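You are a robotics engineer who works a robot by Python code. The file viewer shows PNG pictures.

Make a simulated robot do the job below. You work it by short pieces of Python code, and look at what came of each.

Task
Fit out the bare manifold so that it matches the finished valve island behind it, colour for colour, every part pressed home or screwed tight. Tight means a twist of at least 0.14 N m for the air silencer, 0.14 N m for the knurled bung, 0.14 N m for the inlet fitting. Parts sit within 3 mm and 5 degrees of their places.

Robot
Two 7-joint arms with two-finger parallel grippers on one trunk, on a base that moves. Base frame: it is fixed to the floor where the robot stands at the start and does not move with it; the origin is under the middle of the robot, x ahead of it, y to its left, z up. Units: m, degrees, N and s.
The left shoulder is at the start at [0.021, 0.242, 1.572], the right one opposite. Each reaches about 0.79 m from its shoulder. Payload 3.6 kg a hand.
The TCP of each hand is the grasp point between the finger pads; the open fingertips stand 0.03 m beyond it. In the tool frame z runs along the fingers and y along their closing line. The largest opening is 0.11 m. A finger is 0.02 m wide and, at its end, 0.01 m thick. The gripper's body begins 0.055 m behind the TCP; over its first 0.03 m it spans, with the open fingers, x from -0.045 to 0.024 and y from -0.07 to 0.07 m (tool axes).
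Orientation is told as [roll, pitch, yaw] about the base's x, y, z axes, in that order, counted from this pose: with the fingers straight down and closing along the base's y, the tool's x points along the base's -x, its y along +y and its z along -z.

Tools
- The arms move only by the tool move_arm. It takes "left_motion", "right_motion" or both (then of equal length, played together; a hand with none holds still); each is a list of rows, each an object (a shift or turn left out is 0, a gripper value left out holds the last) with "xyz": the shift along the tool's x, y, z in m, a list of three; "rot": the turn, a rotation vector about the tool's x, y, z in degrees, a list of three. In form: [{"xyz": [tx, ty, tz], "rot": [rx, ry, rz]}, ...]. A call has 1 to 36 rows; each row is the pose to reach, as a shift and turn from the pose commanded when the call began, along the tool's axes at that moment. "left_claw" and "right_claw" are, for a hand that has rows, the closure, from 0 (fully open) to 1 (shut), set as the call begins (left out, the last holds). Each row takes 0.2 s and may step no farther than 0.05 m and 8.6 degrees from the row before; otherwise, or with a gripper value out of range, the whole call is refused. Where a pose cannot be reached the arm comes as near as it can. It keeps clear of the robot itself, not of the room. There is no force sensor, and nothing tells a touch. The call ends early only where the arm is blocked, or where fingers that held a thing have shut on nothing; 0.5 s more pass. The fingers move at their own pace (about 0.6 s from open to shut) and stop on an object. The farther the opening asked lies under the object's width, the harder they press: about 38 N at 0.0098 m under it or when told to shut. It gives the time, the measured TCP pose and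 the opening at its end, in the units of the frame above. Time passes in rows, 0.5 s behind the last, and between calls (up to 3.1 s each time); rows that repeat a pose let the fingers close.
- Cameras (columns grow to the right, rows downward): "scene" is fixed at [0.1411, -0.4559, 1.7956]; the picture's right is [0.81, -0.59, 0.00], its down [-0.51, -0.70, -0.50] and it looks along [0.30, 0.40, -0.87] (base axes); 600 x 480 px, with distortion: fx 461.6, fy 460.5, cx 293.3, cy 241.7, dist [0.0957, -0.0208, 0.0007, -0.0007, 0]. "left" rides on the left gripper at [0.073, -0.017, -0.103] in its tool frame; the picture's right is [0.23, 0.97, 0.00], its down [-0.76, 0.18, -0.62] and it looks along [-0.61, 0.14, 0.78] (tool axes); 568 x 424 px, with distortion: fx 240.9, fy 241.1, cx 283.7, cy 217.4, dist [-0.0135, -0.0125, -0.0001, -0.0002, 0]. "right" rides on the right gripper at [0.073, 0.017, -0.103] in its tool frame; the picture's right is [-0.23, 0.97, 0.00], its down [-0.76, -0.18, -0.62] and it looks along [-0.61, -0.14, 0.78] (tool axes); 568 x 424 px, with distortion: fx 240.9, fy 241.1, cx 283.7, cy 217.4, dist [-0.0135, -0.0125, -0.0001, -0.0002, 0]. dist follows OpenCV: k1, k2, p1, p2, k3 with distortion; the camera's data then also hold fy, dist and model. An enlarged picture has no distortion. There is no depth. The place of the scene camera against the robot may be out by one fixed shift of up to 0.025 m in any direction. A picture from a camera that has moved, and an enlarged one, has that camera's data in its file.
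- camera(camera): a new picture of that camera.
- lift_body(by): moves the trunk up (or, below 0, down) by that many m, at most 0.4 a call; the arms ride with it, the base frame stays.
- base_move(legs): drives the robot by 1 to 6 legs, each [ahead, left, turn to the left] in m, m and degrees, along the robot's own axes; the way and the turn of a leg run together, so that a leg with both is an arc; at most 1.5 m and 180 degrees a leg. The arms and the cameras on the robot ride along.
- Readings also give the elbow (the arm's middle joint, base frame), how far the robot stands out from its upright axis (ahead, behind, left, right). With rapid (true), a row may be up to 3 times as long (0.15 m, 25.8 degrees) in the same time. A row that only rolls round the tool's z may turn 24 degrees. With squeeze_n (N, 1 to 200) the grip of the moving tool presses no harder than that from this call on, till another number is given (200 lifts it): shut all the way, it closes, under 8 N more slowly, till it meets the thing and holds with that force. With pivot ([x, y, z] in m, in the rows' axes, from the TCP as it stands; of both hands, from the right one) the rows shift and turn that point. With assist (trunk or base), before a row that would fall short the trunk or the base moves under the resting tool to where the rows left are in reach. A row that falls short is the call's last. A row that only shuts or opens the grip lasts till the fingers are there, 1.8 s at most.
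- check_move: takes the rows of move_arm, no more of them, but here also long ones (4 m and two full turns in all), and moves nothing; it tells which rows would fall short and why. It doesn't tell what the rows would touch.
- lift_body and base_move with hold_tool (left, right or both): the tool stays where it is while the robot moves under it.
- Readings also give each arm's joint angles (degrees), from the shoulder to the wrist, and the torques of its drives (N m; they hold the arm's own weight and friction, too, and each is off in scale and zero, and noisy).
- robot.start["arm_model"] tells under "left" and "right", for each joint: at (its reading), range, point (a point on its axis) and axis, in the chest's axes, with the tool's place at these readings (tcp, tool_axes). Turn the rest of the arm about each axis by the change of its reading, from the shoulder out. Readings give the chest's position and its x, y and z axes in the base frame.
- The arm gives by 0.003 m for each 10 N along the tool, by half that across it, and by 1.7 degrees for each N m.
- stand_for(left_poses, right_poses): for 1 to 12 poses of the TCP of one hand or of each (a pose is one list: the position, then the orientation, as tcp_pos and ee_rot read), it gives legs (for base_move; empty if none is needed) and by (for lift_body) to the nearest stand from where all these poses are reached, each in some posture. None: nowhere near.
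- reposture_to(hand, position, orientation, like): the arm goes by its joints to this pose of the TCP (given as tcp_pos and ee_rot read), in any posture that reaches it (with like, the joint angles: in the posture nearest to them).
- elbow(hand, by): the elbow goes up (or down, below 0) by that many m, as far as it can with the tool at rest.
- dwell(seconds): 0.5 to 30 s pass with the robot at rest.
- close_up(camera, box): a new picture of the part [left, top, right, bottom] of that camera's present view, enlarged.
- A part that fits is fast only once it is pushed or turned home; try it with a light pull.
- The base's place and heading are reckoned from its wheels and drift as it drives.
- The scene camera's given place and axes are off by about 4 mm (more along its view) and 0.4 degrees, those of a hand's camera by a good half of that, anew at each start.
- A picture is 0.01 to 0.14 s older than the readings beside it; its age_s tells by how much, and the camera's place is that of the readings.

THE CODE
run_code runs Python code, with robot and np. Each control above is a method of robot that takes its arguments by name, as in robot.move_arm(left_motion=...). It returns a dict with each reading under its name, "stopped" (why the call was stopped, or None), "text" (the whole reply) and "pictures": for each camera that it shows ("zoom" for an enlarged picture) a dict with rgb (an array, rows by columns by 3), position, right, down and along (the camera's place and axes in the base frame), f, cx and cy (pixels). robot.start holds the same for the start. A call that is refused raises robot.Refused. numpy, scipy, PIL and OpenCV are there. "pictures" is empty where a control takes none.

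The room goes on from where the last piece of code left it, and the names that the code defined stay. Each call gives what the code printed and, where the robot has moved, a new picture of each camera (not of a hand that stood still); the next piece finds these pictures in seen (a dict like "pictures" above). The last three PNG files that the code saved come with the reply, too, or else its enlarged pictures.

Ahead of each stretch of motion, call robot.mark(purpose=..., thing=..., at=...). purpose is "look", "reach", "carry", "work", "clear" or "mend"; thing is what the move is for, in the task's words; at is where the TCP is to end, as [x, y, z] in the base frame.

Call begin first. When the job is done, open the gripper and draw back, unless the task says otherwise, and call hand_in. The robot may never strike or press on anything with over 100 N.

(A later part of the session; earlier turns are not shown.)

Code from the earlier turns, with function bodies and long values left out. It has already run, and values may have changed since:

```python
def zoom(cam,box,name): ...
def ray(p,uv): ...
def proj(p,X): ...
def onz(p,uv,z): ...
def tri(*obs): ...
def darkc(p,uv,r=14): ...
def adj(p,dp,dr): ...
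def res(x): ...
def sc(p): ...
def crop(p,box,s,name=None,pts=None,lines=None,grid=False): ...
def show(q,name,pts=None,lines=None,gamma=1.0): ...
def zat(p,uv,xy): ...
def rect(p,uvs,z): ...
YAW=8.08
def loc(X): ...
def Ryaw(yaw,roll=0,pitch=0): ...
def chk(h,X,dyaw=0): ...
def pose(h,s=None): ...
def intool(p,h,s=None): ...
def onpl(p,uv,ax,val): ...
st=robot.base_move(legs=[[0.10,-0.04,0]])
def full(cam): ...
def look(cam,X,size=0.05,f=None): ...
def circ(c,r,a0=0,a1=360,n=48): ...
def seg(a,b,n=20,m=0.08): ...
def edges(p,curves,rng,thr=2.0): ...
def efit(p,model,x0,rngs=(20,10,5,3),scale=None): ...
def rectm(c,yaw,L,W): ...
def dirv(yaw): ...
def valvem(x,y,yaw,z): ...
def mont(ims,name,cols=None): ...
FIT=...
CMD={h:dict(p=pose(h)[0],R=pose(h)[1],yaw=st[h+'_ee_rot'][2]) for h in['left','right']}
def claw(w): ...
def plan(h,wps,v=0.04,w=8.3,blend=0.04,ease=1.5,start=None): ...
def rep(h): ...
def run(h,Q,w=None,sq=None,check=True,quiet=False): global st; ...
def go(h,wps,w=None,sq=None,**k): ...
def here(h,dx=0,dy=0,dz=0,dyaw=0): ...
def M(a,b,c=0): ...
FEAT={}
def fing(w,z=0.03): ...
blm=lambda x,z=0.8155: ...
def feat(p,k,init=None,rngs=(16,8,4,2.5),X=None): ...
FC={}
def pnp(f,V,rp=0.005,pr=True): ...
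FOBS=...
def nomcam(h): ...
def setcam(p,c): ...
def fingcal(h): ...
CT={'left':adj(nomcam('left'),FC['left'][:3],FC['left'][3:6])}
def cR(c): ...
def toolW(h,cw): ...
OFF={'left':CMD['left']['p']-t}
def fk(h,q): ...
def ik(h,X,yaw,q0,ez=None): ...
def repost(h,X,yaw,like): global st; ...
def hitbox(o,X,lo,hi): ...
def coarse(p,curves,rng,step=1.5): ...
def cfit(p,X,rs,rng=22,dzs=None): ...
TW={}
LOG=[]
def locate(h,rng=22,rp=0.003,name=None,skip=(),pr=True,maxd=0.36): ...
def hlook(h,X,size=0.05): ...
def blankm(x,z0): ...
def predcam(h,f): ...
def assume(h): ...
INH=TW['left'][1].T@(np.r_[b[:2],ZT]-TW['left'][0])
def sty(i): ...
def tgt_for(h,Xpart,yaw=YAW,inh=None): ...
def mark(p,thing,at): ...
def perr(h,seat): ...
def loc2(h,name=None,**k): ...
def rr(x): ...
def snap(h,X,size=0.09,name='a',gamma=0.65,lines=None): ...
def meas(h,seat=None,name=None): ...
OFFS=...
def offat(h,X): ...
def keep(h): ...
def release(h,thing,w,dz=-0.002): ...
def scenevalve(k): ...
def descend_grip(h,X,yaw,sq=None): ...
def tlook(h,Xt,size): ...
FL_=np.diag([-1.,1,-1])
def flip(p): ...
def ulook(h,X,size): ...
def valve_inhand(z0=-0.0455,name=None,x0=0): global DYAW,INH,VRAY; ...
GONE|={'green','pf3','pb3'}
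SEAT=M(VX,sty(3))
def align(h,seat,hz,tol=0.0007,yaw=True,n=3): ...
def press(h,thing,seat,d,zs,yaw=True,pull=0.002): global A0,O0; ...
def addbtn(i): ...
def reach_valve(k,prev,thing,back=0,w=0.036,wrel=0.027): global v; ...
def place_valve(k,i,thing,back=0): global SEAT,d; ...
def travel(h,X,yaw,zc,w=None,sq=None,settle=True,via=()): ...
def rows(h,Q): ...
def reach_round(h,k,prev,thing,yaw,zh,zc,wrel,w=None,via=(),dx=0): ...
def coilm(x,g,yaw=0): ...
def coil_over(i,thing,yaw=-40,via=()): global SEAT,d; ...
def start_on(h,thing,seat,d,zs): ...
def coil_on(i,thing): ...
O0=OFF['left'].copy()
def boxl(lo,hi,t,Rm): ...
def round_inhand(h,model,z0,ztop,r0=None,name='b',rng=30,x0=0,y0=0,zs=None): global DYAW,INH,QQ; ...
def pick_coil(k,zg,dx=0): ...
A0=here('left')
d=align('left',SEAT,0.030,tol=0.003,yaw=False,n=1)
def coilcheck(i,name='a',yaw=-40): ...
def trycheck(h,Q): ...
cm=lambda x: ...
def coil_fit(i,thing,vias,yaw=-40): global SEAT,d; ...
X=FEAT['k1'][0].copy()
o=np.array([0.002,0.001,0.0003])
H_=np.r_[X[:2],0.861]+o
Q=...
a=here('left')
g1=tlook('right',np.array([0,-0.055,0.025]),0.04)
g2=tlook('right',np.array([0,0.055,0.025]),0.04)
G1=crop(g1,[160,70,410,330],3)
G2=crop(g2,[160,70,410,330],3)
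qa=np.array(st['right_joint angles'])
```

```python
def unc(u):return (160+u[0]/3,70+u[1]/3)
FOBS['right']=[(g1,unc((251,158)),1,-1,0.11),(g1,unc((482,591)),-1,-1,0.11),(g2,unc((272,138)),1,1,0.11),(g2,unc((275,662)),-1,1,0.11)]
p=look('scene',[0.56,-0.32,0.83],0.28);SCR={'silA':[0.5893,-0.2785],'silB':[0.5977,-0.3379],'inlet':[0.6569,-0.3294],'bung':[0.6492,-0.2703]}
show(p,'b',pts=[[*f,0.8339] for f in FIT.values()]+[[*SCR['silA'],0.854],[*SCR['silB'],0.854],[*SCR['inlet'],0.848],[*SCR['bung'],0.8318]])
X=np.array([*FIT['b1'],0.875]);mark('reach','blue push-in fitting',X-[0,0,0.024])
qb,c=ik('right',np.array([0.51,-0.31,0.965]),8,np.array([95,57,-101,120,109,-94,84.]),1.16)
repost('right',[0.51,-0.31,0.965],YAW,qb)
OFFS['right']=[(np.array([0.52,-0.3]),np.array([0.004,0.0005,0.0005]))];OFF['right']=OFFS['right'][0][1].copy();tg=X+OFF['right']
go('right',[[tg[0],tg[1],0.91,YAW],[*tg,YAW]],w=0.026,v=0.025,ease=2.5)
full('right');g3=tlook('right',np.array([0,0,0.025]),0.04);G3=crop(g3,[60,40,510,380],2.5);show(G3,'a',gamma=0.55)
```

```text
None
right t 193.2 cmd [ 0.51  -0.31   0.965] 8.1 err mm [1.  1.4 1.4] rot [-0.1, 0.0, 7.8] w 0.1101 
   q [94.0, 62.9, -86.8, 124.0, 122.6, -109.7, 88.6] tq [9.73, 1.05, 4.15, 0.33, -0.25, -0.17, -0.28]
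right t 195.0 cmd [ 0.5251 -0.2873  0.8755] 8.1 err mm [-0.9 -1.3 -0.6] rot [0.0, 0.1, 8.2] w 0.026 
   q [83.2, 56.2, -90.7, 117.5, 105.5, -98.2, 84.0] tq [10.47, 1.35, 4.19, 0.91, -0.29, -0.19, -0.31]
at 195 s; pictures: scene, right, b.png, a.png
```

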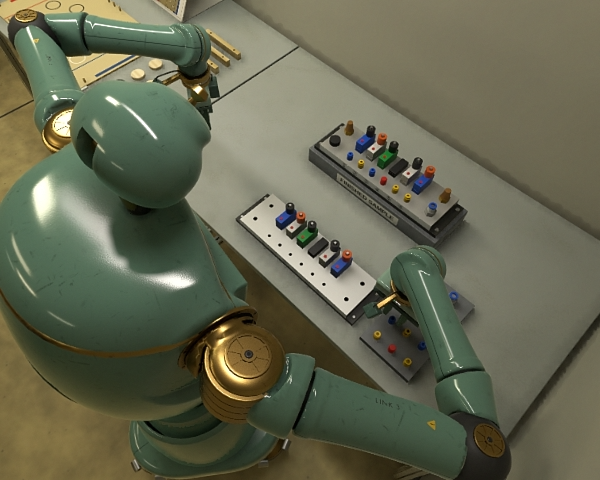

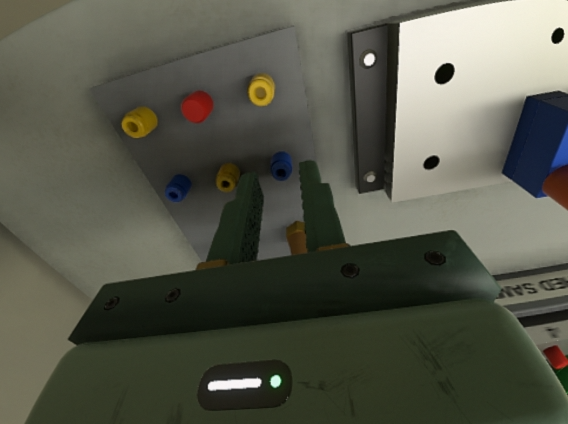

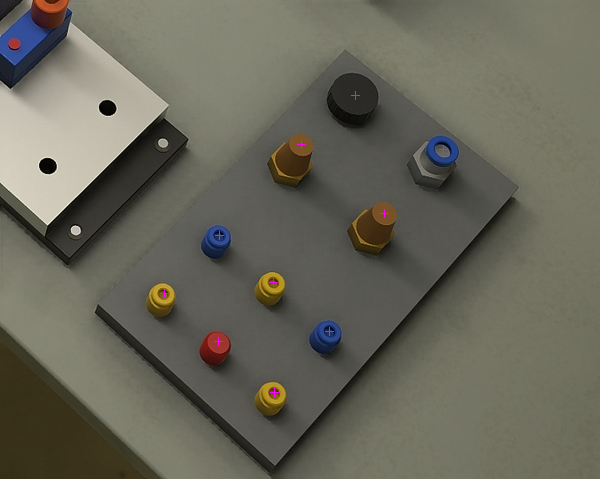

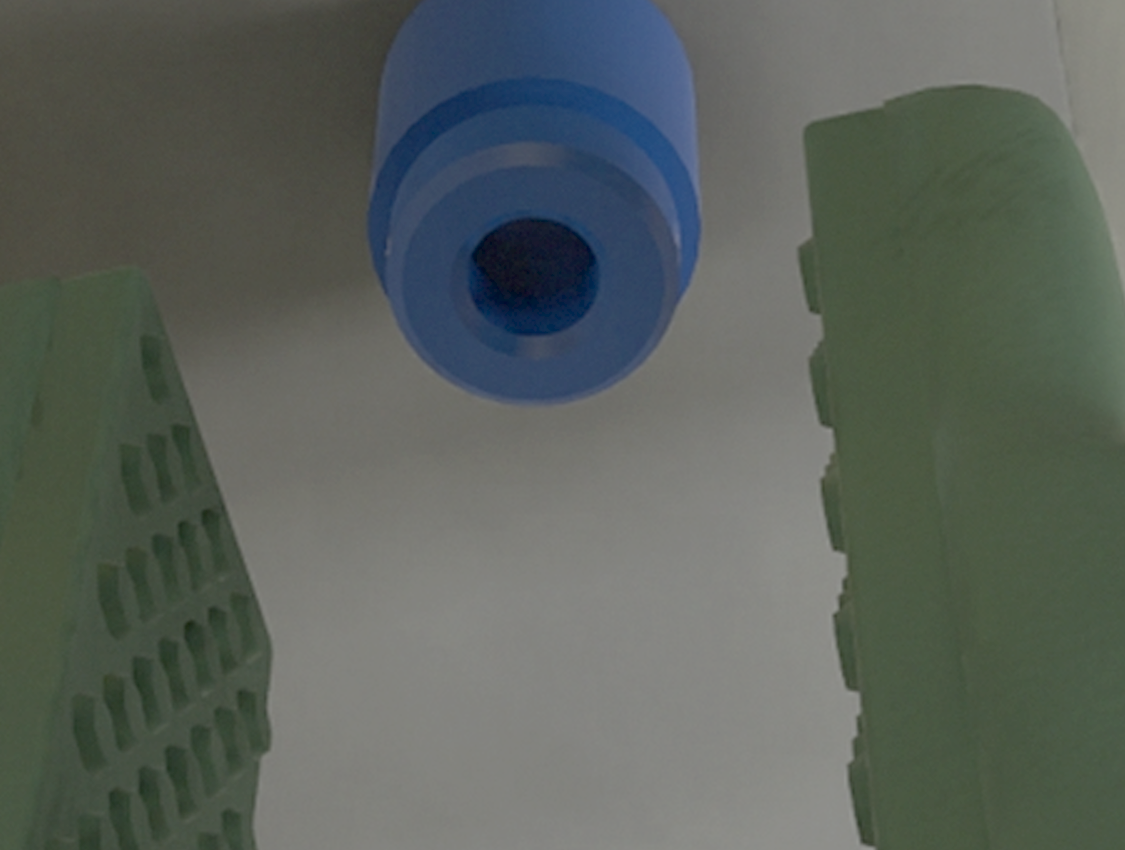

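```python
def unc(u):return (60+u[0]/2.5,40+u[1]/2.5)
FOBS['right']+=[(g3,unc((143,264)),1,-1,0.026),(g3,unc((272,643)),-1,-1,0.026),(g3,unc((804,124)),1,1,0.026)]
FC['right']=fingcal('right');CT['right']=adj(nomcam('right'),FC['right'][:3],FC['right'][3:6])
h='right';locate(h,rng=60,rp=0.006);LOG.pop();locate(h,rng=25,rp=0.006)
ims=[]
for k in['y1','r','y3','b1','y2','b2']:
    X=np.array([*FIT[k],0.8343]);p=hlook(h,X-[0,0,0.005],0.02);p=crop(p,[140,70,430,360],2)
    ims.append(show(p,None,lines=[circ(X,0.0062),circ(X,0.0038),circ(X-[0,0,0.016],0.008)],gamma=0.6))
mont(ims,'a')
```

```text
fing [ 1.2161  2.2268 -0.9128  1.0128  0.0364 -1.6069  0.6362  9.6084] 4.83106780366286 [0.6317 0.4675 0.4283 2.5933 4.5174 1.5102 0.0827 0.053 ]
locate right {'h6': 0.04, 'FR': 0.06, 'BR': 0.04}
  toolW [ 0.5203 -0.2879  0.8751] [-0.1  -0.01  8.13] cmd-W [4.77 0.64 0.37] camread-W [ 5.59  2.38 -0.42] dr [-0.07 -0.15 -0.12]
locate right {'h6': 0.03, 'FR': 0.04, 'BR': 0.02}
  toolW [ 0.5203 -0.2879  0.8752] [-0.14  0.01  8.12] cmd-W [4.78 0.63 0.26] camread-W [ 5.6   2.37 -0.53] dr [-0.11 -0.14 -0.13]
at 195 s; pictures: a.png
```

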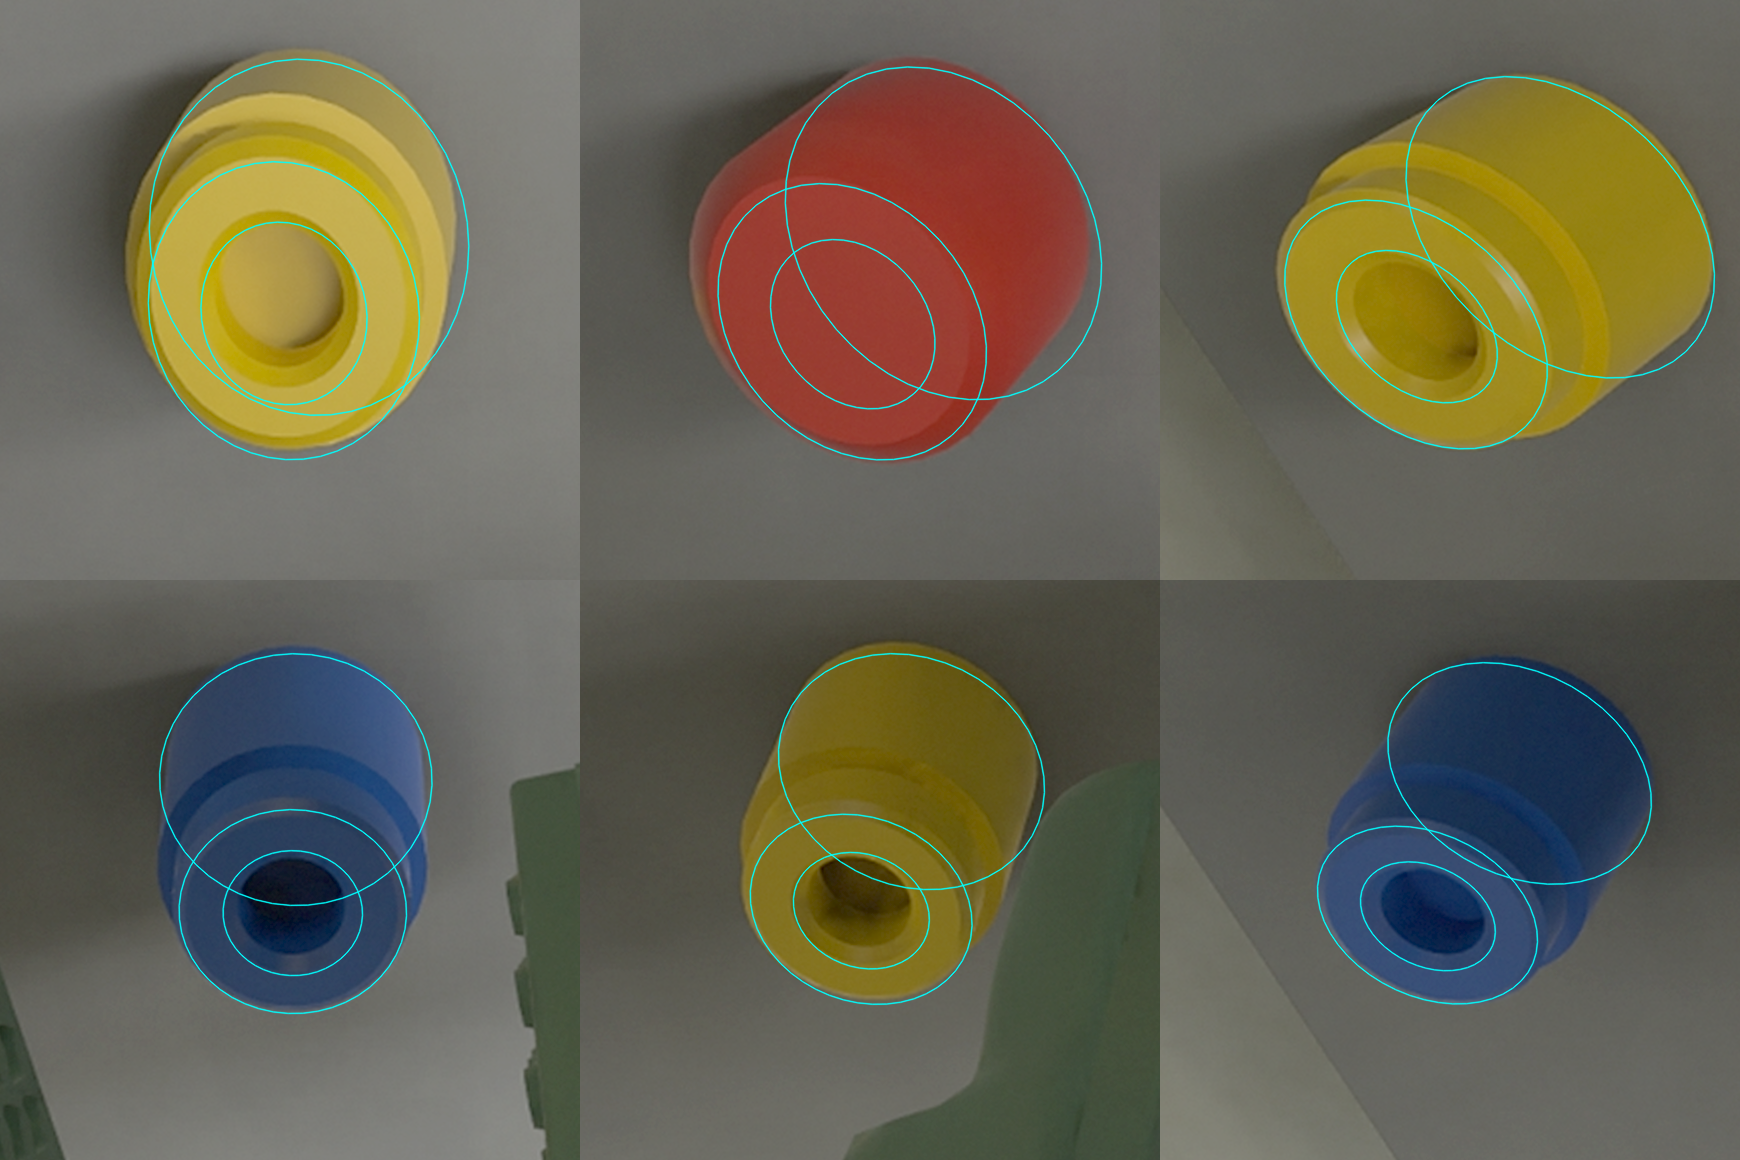

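```python
def fitm(x,g,az=0,red=False):
    c=np.array(x[:3]);Z_=np.array([0,0,1.]);H_=g[0]
    L=[circ(c+H_*Z_,g[1],az+100,az+260,30),circ(c+(H_-0.0008)*Z_,g[2],az-50,az+50,24),circ(c,0.0075,az+125,az+235,24)]
    if red:return [circ(c+H_*Z_,g[1]),L[2]]
    return L+[circ(c+(H_-0.0008)*Z_,g[3],az-100,az+100,24),circ(c+g[4]*Z_,0.0075,az+125,az+235,24)]
ims=[];GG={}
for k in['y1','r','y3','b1','y2','b2']:
    X=np.array([*FIT[k],0.8343]);p=hlook(h,X-[0,0,0.005],0.02);dd=X-p['position'];az=np.degrees(np.arctan2(dd[1],dd[0]))
    Xm,s_,q,ln=cfit(p,X,[0.0061] if k=='r' else [0.0058,0.0036],14)
    mm=lambda x:fitm([x[0],x[1],0.8343-x[2]],x[2:],az,k=='r')+([] if k=='r' else [circ([x[0],x[1],0.8343],0.0036)])
    xx,q2=efit(p,mm,[Xm[0],Xm[1],0.017,0.006 if k=='r' else 0.0058,0.0066,0.0028,0.012],(5,3,2));print(k,((Xm-X)*1e3).round(2),round(s_,3),q,(xx[2:]*1e3).round(2),q2);GG[k]=xx
    ims.append(show(crop(p,[140,70,430,360],2),None,lines=mm(xx),gamma=0.6))
mont(ims,'a')
```

```text
y1 [-0.62 -0.17  0.  ] 1.005 1.0 [18.34  5.81  6.51  2.96 13.16] 0.98
r [-0.53 -0.51  0.  ] 0.987 1.0 [18.08  6.01  6.6   2.8  12.  ] 1.0
y3 [-0.03 -0.43  0.  ] 1.014 0.77 [18.15  5.82  6.51  2.94 13.04] 0.9
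b1 [ 0.02 -0.1   0.  ] 1.003 0.62 [18.27  5.84  6.43  2.9  13.09] 0.83
y2 [-0.09 -0.29  0.  ] 1.014 0.78 [18.32  5.87  6.47  2.89 13.13] 0.92
b2 [ 0.2  -0.06  0.  ] 1.003 0.92 [18.13  5.83  6.35  2.92 12.98] 0.98
at 195 s; pictures: a.png
```

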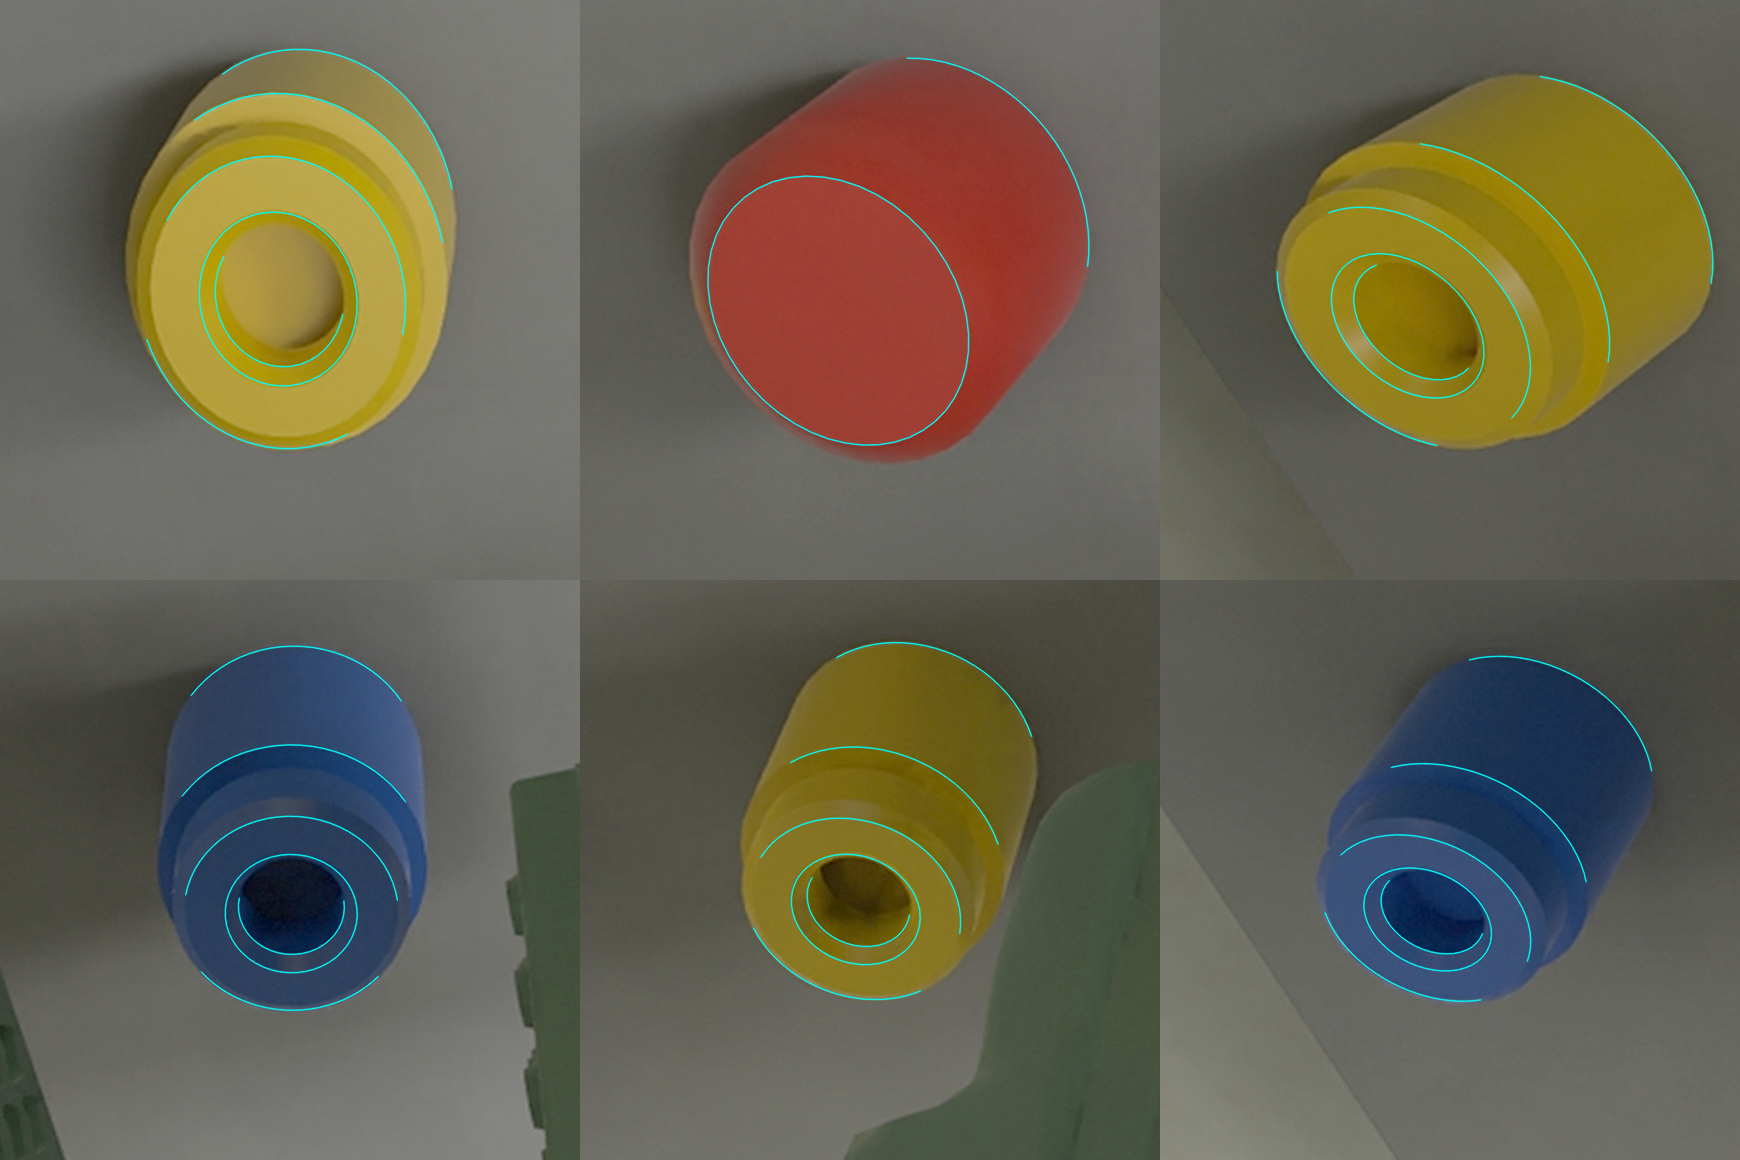

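```python
ZTR=0.8163;FG=[0.0181,0.00582,0.0065,0.00293,0.013];FGR=[0.0181,0.006]
for k in GG:FEAT[k]=(np.r_[GG[k][:2],0.8343],[0.006] if k=='r' else [0.00582,0.0036])
def fmodel(red):return (lambda x:fitm(x,FGR,-13,True)) if red else (lambda x:fitm(x,FG,-13)+[circ(np.array(x)+[0,0,FG[0]],0.0036)])
def pick_fit(k):
    global fm
    h='right';fm=fmodel(k=='r');zg=0.0338;t,Rm,e=TW[h];X0=FL_@Rm.T@(FEAT[k][0]-[0,0,0.018]-t)
    i1=round_inhand(h,fm,X0[2],0.018,name=None,x0=X0[0],y0=X0[1],rng=20);assert QQ>0.55 and abs(t[2]-INH[2]-ZTR)<0.003
    X=FEAT[k][0].copy();X[2]=ZTR+zg;keep(h);descend_grip(h,X,e[2]);GONE.add(k)
    i2=round_inhand(h,fm,-zg,0.018,name=None);mont([i1,i2],'b');assert 0.011<st['right_width']<0.0155 and QQ>0.55
    meas(h,FEAT[k][0]-[0,0,0.018])
def fit_over(i,thing,hz):
    global SEAT,d
    h='right';SEAT=M(0,sty(i));X=SEAT-Ryaw(YAW)@INH;mark('carry',thing,X);GONE.add('h%d'%i)
    a=here(h);v_=M(0.0,-0.16)
    travel(h,X+[0,0,hz],YAW,0.912,via=[[v_[0]+0.004,v_[1],0.912,YAW]])
    i1=round_inhand(h,fm,-INH[2],0.018,name=None,x0=-INH[0],rng=15);d=meas(h,SEAT);keep(h)
    return i1
pick_fit('b1')
i1=fit_over(1,'blue push-in fitting',0.02)
X=TW[h][0]+TW[h][1]@INH
mont([i1,show(look('scene',X),None,gamma=0.6),show(look('left',X,0.05),None,gamma=0.6)],'a')
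```

```text
in hand [  0.69   0.03 -58.88] q 0.83 at z0 [0.73 0.04] -58.9
right t 196.8 cmd [ 0.5259 -0.2873  0.8504] 8.1 err mm [ 0.4 -0.6 -2. ] rot [0.0, 0.1, 7.8] w 0.0133 
   q [79.7, 55.2, -91.1, 115.2, 101.2, -95.2, 82.6] tq [11.12, 1.56, 4.08, 0.98, -0.15, -0.27, -0.3]
in hand [ -0.46  -0.06 -32.21] q 0.81 at z0 [ 0.46 -0.26] -33.8
n 7 toolW [ 0.5216 -0.2881  0.8495] [-0.05  0.04  7.68] cmd-W [4.34 0.87 0.82] part-seat mm (along,across,up) [-0.09 -0.39  1.03] yaw -0.4
right t 200.1 cmd [0.4324 0.0429 0.8829] 8.1 err mm [1.2 2.1 0.2] rot [0.0, 0.1, 7.8] w 0.0133 
   q [88.3, -2.8, -98.5, 101.4, 109.5, -101.9, 129.4] tq [11.15, -1.49, 4.45, 0.65, -0.1, -0.25, -0.29]
in hand [ -0.45  -0.05 -32.18] q 0.82 at z0 [-0.46 -0.  ] -32.2
n 11 toolW [0.4289 0.0442 0.8835] [-0.15  0.09  7.57] cmd-W [ 3.57 -1.28 -0.58] part-seat mm (along,across,up) [ 1.05  1.65 20.99] yaw -0.51
at 200 s; pictures: scene, right, b.png, a.png
```

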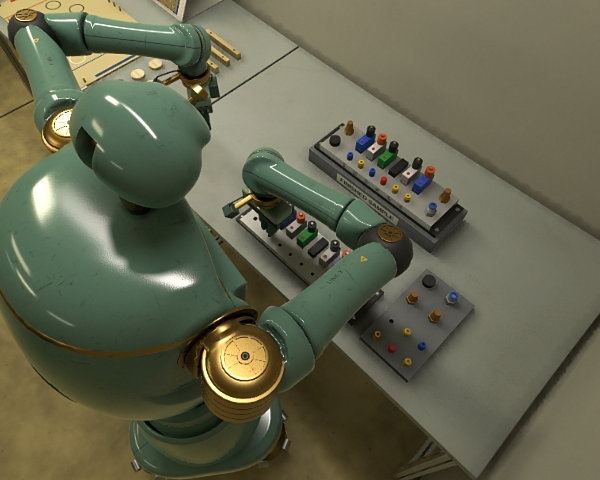

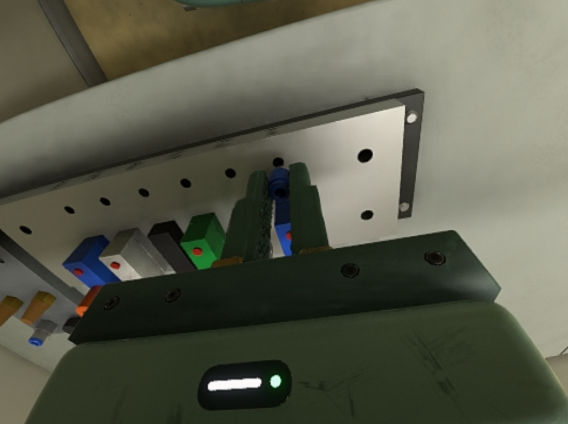

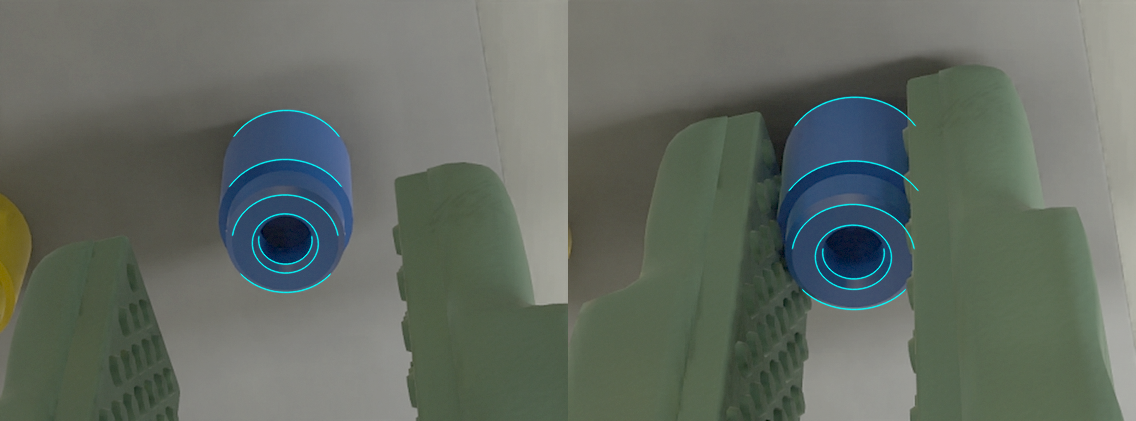

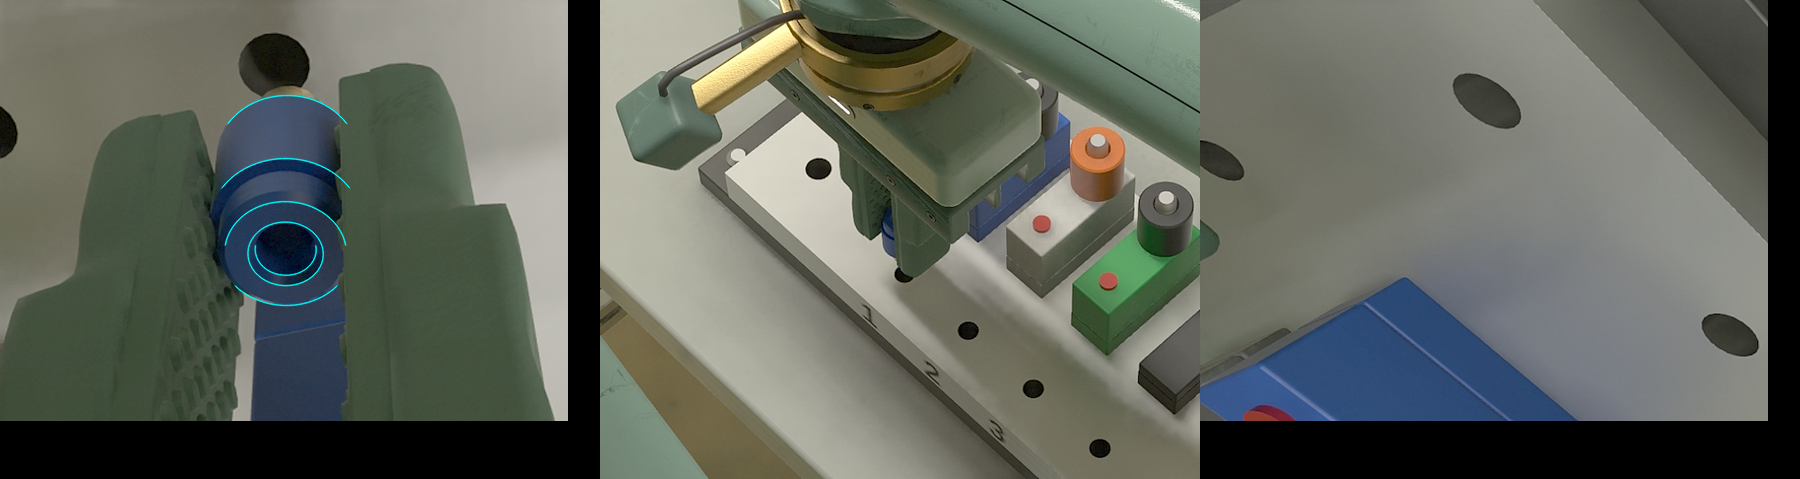

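```python
def fixdepth(h,z,ztop=0.012):
    global INH
    o=CT[h]['position'];T=INH-[0,0,ztop];T=o+(T-o)*(z-ztop-o[2])/(T[2]-o[2]);INH=T+[0,0,ztop]
fixdepth('right',0.033);d=perr(h,SEAT)
d=start_on(h,'blue push-in fitting',SEAT,d*[0.9,0.9,1],[0.018,0.0155,0.014])
```

```text
part-seat mm (along,across,up) [ 1.54  1.52 20.17] yaw -0.51
n 11 toolW [0.4279 0.0424 0.8775] [-0.14  0.11  7.59] cmd-W [ 3.33 -0.99 -0.73] part-seat mm (along,across,up) [ 0.34 -0.17 14.14] yaw -0.49
at 201 s; pictures: scene, right, 2427_zoom.png, 2428_zoom.png, 2429_zoom.png
```

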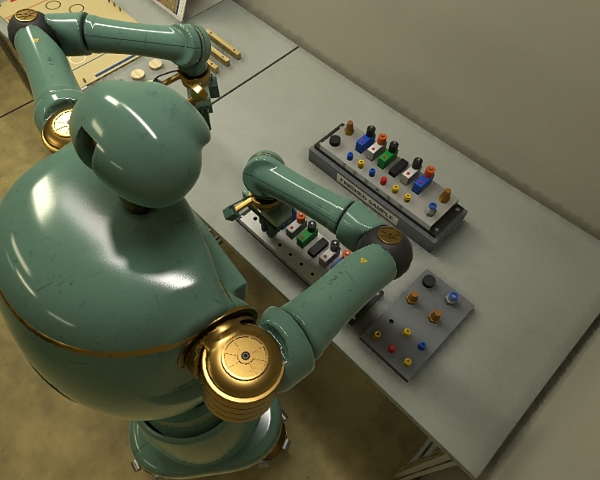

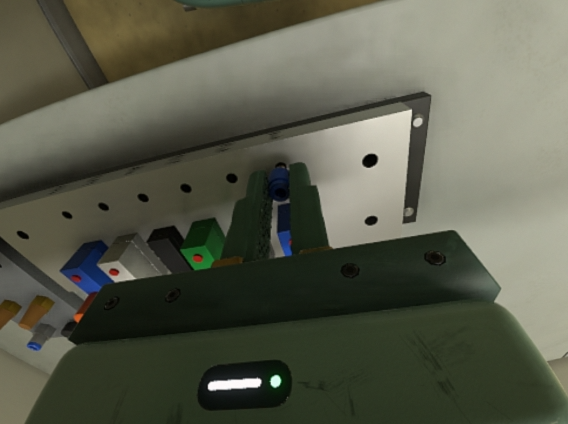

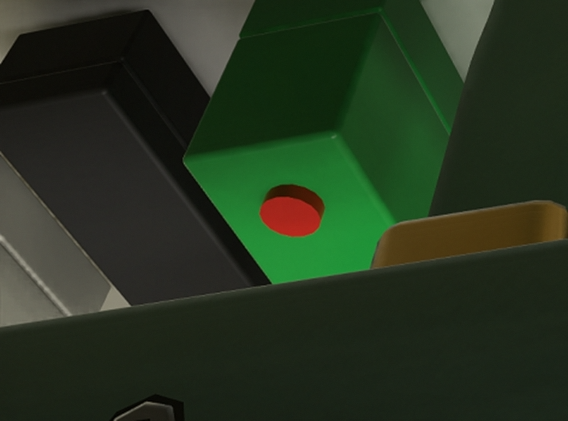

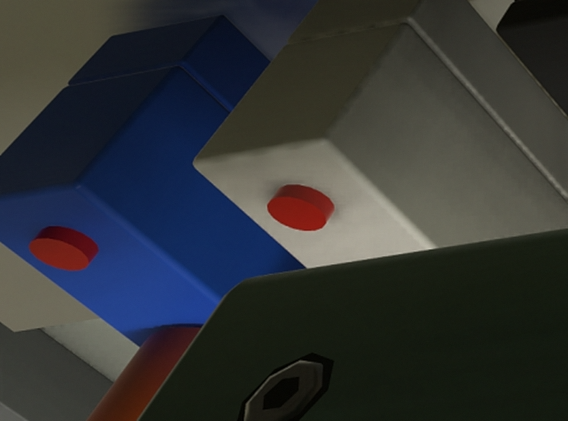

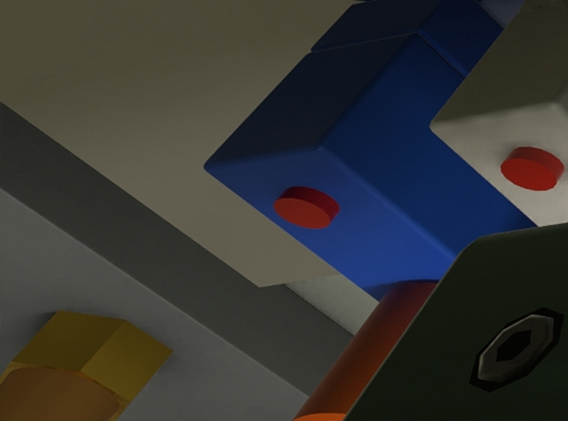

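```python
d=align(h,SEAT,0.0138,tol=0.0013,yaw=False,n=1)
d=start_on(h,'blue push-in fitting',SEAT,d*[0.9,0.9,1],[0.013,0.011,0.009,0.007,0.005]);snap(h,SEAT,0.06);rep(h)
```

```text
part-seat mm (along,across,up) [ 0.34 -0.17 14.14] yaw -0.49
n 9 toolW [0.4278 0.0421 0.8685] [-0.11  0.12  7.54] cmd-W [ 3.14 -0.61 -0.96] part-seat mm (along,across,up) [ 0.17 -0.4   5.23] yaw -0.54
right t 202.3 cmd [0.4309 0.0415 0.8676] 8.1 err mm [-0.   1.3 -0.5] rot [0.0, 0.1, 7.8] w 0.0133 
   q [86.5, -2.5, -99.6, 101.1, 107.0, -100.8, 128.7] tq [11.14, -1.46, 4.06, 1.03, -0.22, -0.3, -0.25]
at 202 s; pictures: scene, right, a.png
```

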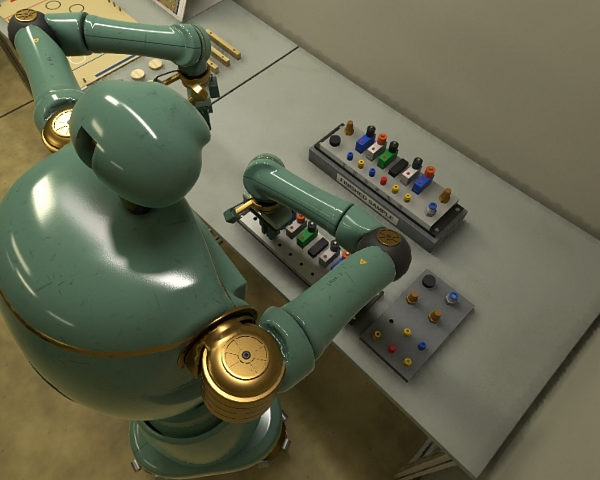

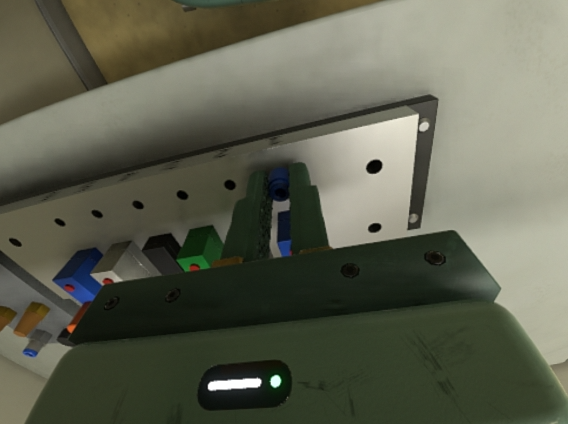

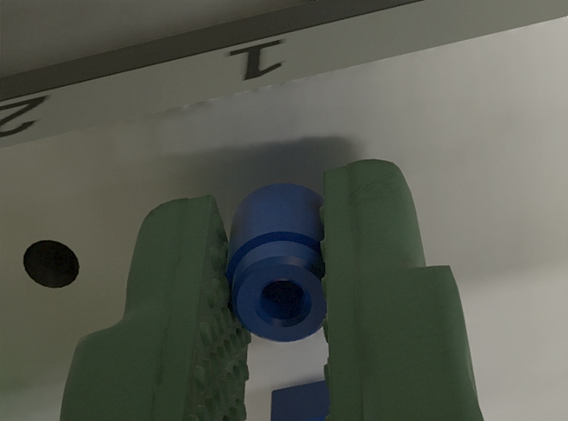

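```python
def press(h,thing,seat,d,zs,yaw=False,pull=0.002):
    global A0,O0
    A0=here(h,-d[0],-d[1],-d[2]);O0=OFF[h].copy();mark('work',thing,A0)
    run(h,[A0+[0,0,z,0] for z in zs]);OFF[h]=O0+[0,0,zs[-1]]
    d1=meas(h,seat)
    if d1[2]>0.001 or len(LOG[-1]['V'])<3:print('NOT HOME');return False
    B=here(h);B[2]=TW[h][0][2]
    run(h,[B+[0,0,z,0] for z in[-0.001,0.001,pull]]);OFF[h][2]=pull
    d2=meas(h,seat);ok=d2[2]-d1[2]<0.0005;print('HOLDS' if ok else 'CAME UP');return ok
ok=press(h,'blue push-in fitting',SEAT,d*[0.6,0.6,1],[0.002,-0.002,-0.006])
keepINH=INH.copy();round_inhand(h,fm,-INH[2],0.018,name='a',x0=-INH[0],rng=15);perr(h,SEAT)
```

```text
right t 203.3 cmd [0.4308 0.0417 0.8564] 8.1 err mm [0.7 0.6 6.4] rot [0.0, 0.0, 7.8] w 0.0133 
   q [85.8, -2.6, -100.1, 100.5, 105.9, -100.4, 128.3] tq [6.78, -1.06, 0.56, 0.56, -0.11, 0.09, -0.25]
n 8 toolW [0.4278 0.0424 0.8631] [-0.03 -0.02  7.59] cmd-W [ 3.03 -0.63 -6.78] part-seat mm (along,across,up) [ 0.26 -0.11 -0.18] yaw -0.49
right t 204.3 cmd [0.4308 0.0417 0.8651] 8.1 err mm [ 0.9 -0.6  1.4] rot [0.1, 0.1, 7.8] w 0.0133 
   q [85.6, -2.3, -99.2, 101.1, 106.5, -101.6, 128.9] tq [11.94, -1.65, 4.12, 0.98, 0.01, -0.33, -0.25]
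n 9 toolW [0.4276 0.042  0.8663] [-0.06  0.02  7.58] cmd-W [ 3.18 -0.26 -1.2 ] part-seat mm (along,across,up) [ 0.04 -0.47  3.01] yaw -0.5
CAME UP
in hand [ -0.28  -0.1  -32.51] q 0.84 at z0 [ 0.01 -0.14] -33.0
part-seat mm (along,across,up) [-0.28 -0.39  3.51] yaw -0.5
at 204 s; pictures: scene, a.png
```

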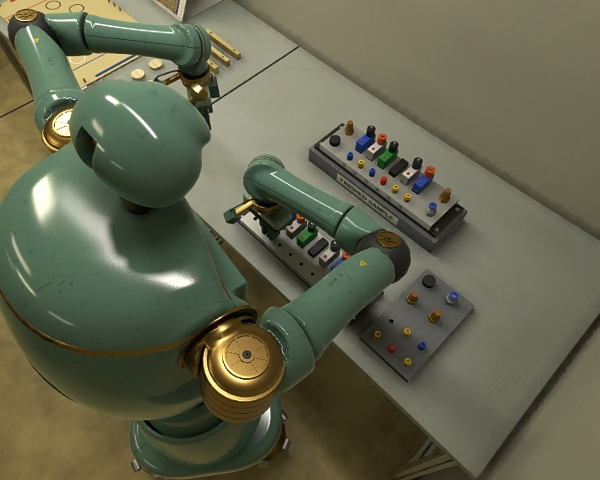

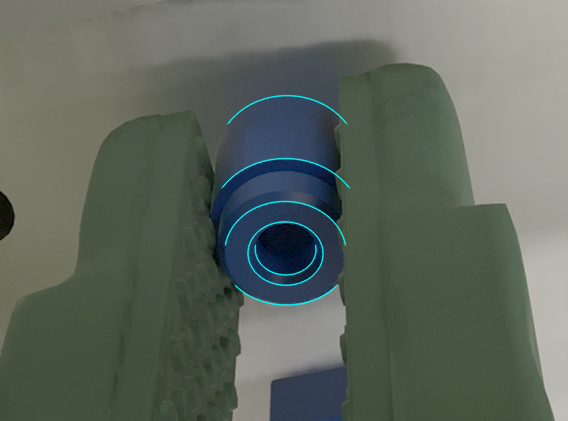

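```python
INH=keepINH.copy();A0=here(h);A0[2]=0.8631-0.001;A0[1]+=0.0002;mark('mend','blue push-in fitting',A0)
run(h,[A0+[0,0,z,0] for z in[0.008,0.016,0.022,0.022,0.018,0.015,0.014]],quiet=True);d=meas(h,SEAT)
d=start_on(h,'blue push-in fitting',SEAT,d*[0.9,0.9,1],[0.013,0.011,0.009,0.007,0.005])
A0=here(h,-d[0]*0.6,-d[1]*0.6);A0[2]=0.8631-0.001
for zs in [[0.003],[0.002],[0.001],[0.0],[-0.001],[-0.002],[-0.004],[-0.008,-0.011]]:
    zprev=TW[h][0][2];run(h,[A0+[0,0,z,0] for z in zs],quiet=True);OFF[h][2]=CMD[h]['p'][2]-(zprev-0.0005);print(zs[-1],st['right_joint torques'][:3],end=' ');d=meas(h,SEAT)
    if d[2]<-0.002:break
round_inhand(h,fm,-INH[2],0.018,name='a',x0=-INH[0],rng=15);INH=keepINH.copy()
```

```text
n 11 toolW [0.427  0.0419 0.8769] [-0.13  0.07  7.58] cmd-W [ 3.79  0.01 -0.75] part-seat mm (along,across,up) [-0.61 -0.49 13.54] yaw -0.5
n 9 toolW [0.428  0.0424 0.8686] [-0.17  0.07  7.58] cmd-W [ 3.31 -0.   -1.  ] part-seat mm (along,across,up) [ 0.42 -0.13  5.25] yaw -0.5
0.003 [11.52, -2.15, 4.43] n 9 toolW [0.4276 0.0428 0.866 ] [-0.24  0.04  7.58] cmd-W [ 3.43 -0.36 -0.94] part-seat mm (along,across,up) [0.11 0.28 2.73] yaw -0.5
0.002 [11.05, -2.34, 3.89] n 9 toolW [0.4273 0.0424 0.8653] [-0.14 -0.07  7.56] cmd-W [ 3.75  0.1  -1.25] part-seat mm (along,across,up) [-0.2  -0.08  2.04] yaw -0.52
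0.001 [10.64, -1.35, 4.07] n 8 toolW [0.4274 0.0421 0.8641] [-0.07 -0.04  7.6 ] cmd-W [ 3.63  0.41 -1.02] part-seat mm (along,across,up) [-0.15 -0.36  0.81] yaw -0.48
0.0 [10.09, -0.83, 3.35] n 8 toolW [0.4274 0.042  0.8639] [-0.01 -0.03  7.6 ] cmd-W [ 3.64  0.51 -1.84] part-seat mm (along,across,up) [-0.17 -0.43  0.63] yaw -0.48
-0.001 [9.44, -2.45, 3.12] n 8 toolW [0.4277 0.0424 0.8631] [-0.06 -0.05  7.58] cmd-W [ 3.29  0.11 -2.05] part-seat mm (along,across,up) [ 0.24 -0.11 -0.16] yaw -0.5
-0.002 [8.39, -2.44, 2.56] n 8 toolW [0.4277 0.0424 0.8632] [-0.08 -0.05  7.59] cmd-W [ 3.29  0.1  -3.05] part-seat mm (along,across,up) [ 0.24 -0.1  -0.16] yaw -0.49
-0.004 [7.16, -2.35, 1.58] n 8 toolW [0.4277 0.0424 0.8631] [-0.08 -0.07  7.59] cmd-W [ 3.31  0.09 -5.05] part-seat mm (along,across,up) [ 0.24 -0.1  -0.16] yaw -0.49
-0.011 [3.19, 0.0, -1.99] n 8 toolW [0.4277 0.0423 0.8631] [ 0.05 -0.23  7.58] cmd-W [  3.35   0.17 -11.96] part-seat mm (along,across,up) [ 0.28 -0.1  -0.25] yaw -0.5
in hand [ -0.07  -0.14 -32.72] q 0.78 at z0 [ 0.18 -0.18] -33.0
at 211 s; pictures: scene, right, a.png
```

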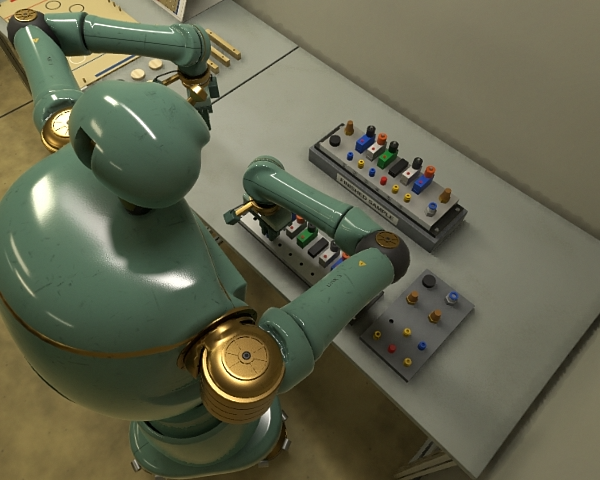

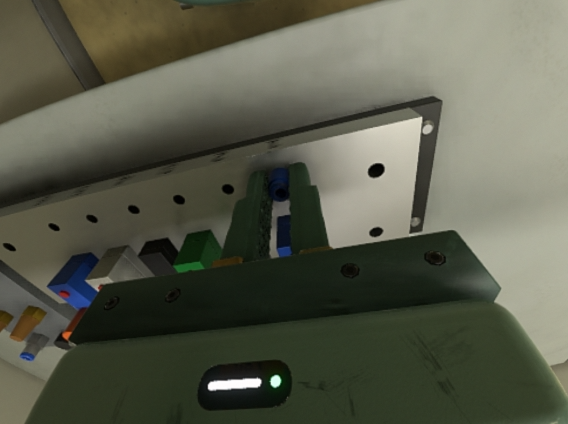

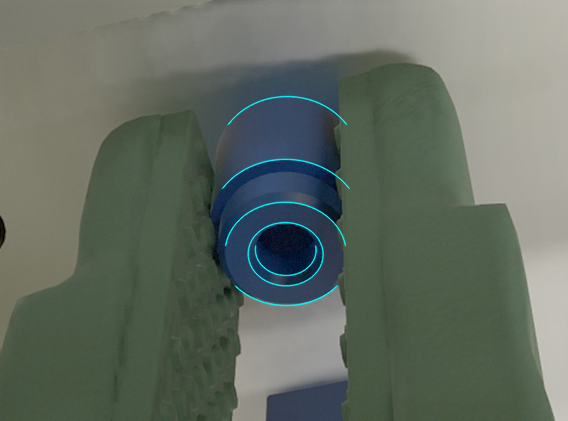

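```python
mark('work','blue push-in fitting',A0)
for zs in [[-0.006,-0.002,-0.0003,0.0003],[0.0008]]:
    run(h,[A0+[0,0,z,0] for z in zs],quiet=True);OFF[h][2]=CMD[h]['p'][2]-0.8631;print(zs[-1],st['right_joint torques'][:3],end=' ');d=meas(h,SEAT)
    if d[2]>0.0003:break
snap(h,SEAT,0.06)
```

```text
0.0003 [12.04, -0.86, 4.09] n 8 toolW [0.4277 0.0423 0.863 ] [ 0.04 -0.02  7.59] cmd-W [ 3.28  0.16 -0.59] part-seat mm (along,across,up) [ 0.22 -0.1  -0.32] yaw -0.49
0.0008 [12.8, -0.98, 4.69] n 8 toolW [0.4277 0.0423 0.863 ] [ 0.05 -0.02  7.58] cmd-W [ 3.28  0.17 -0.09] part-seat mm (along,across,up) [ 0.22 -0.1  -0.32] yaw -0.5
at 212 s; pictures: scene, a.png
```

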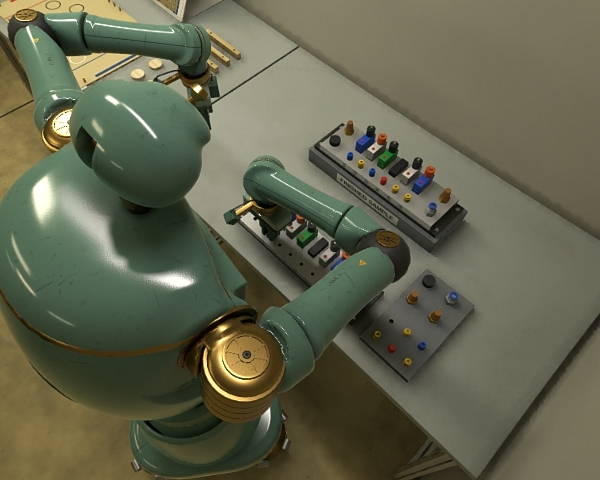

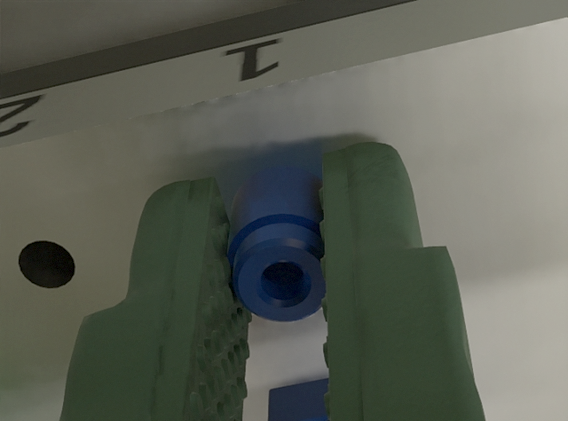

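```python
def press(h,thing,seat,d,zs,yaw=False,pull=0.0009):
    global A0,O0
    A0=here(h,-d[0],-d[1],-d[2]);O0=OFF[h].copy();mark('work',thing,A0)
    run(h,[A0+[0,0,z,0] for z in zs],quiet=True);OFF[h]=O0+[0,0,zs[-1]];print('press tq',st[h+'_joint torques'][:3],end=' ')
    d1=meas(h,seat)
    if d1[2]>0.001 or len(LOG[-1]['V'])<3:print('NOT HOME');return False
    B=here(h);B[2]=TW[h][0][2]+O0[2]
    run(h,[B+[0,0,z,0] for z in[-0.002,-0.0003,pull/2,pull]],quiet=True);OFF[h][2]=O0[2]+pull;print('pull tq',st[h+'_joint torques'][:3],end=' ')
    d2=meas(h,seat);ok=d2[2]-d1[2]<0.0002;print('HOLDS' if ok else 'CAME UP');return ok
def addfit(i,red):
    h='right';X=M(0,sty(i),0.018);rs=[0.006] if red else [0.00582,0.0036];Xm,s_,q,ln=cfit(hlook(h,X,0.02),X,rs,10);print('fitting',i,(loc(Xm)-loc(X)).round(5)*1e3,q);FEAT['f%d'%i]=(Xm,rs)
NAMES={'b':'blue push-in fitting','y':'yellow push-in fitting','r':'red plug'}
def let_go_fit(i,k):
    release('right',NAMES[k[0]],0.024,dz=-0.0009);OFF['right'][2]-=0.0009;meas('right');addfit(i,k=='r')
def reach_fit(k):
    v_=M(0.0,-0.16);return reach_round('right',k,None,NAMES[k[0]],YAW,0.873,0.905,0.024,via=[[v_[0]+0.004,v_[1],0.905,YAW]])
let_go_fit(1,'b1');print(reach_fit('y1'))
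```

```text
released 0.0244
n 7 toolW [0.4288 0.0415 0.863 ] [ 0.09 -0.02  8.07] cmd-W [ 2.23  0.98 -0.97] 
fitting 1 [ 0.28 -0.11  0.  ] 0.73
right t 216.2 cmd [ 0.476  -0.2944  0.8734] 8.1 err mm [ 0.2 -0.5 -0.6] rot [0.2, 0.0, 8.3] w 0.0244 
   q [82.9, 62.2, -93.9, 128.1, 101.7, -96.3, 88.5] tq [9.27, 1.49, 3.58, 1.05, -0.19, -0.25, -0.21]
locate right {'h6': 0.04, 'FR': 0.06, 'BR': 0.06, 'btn6': 0.36, 'y3': 0.1}
  toolW [ 0.4708 -0.295   0.8729] [ 0.06 -0.11  8.15] cmd-W [5.2  0.54 0.47] camread-W [6.6  2.02 0.65] dr [-0.08 -0.13 -0.11]
False
at 216 s; pictures: scene, right, a.png
```

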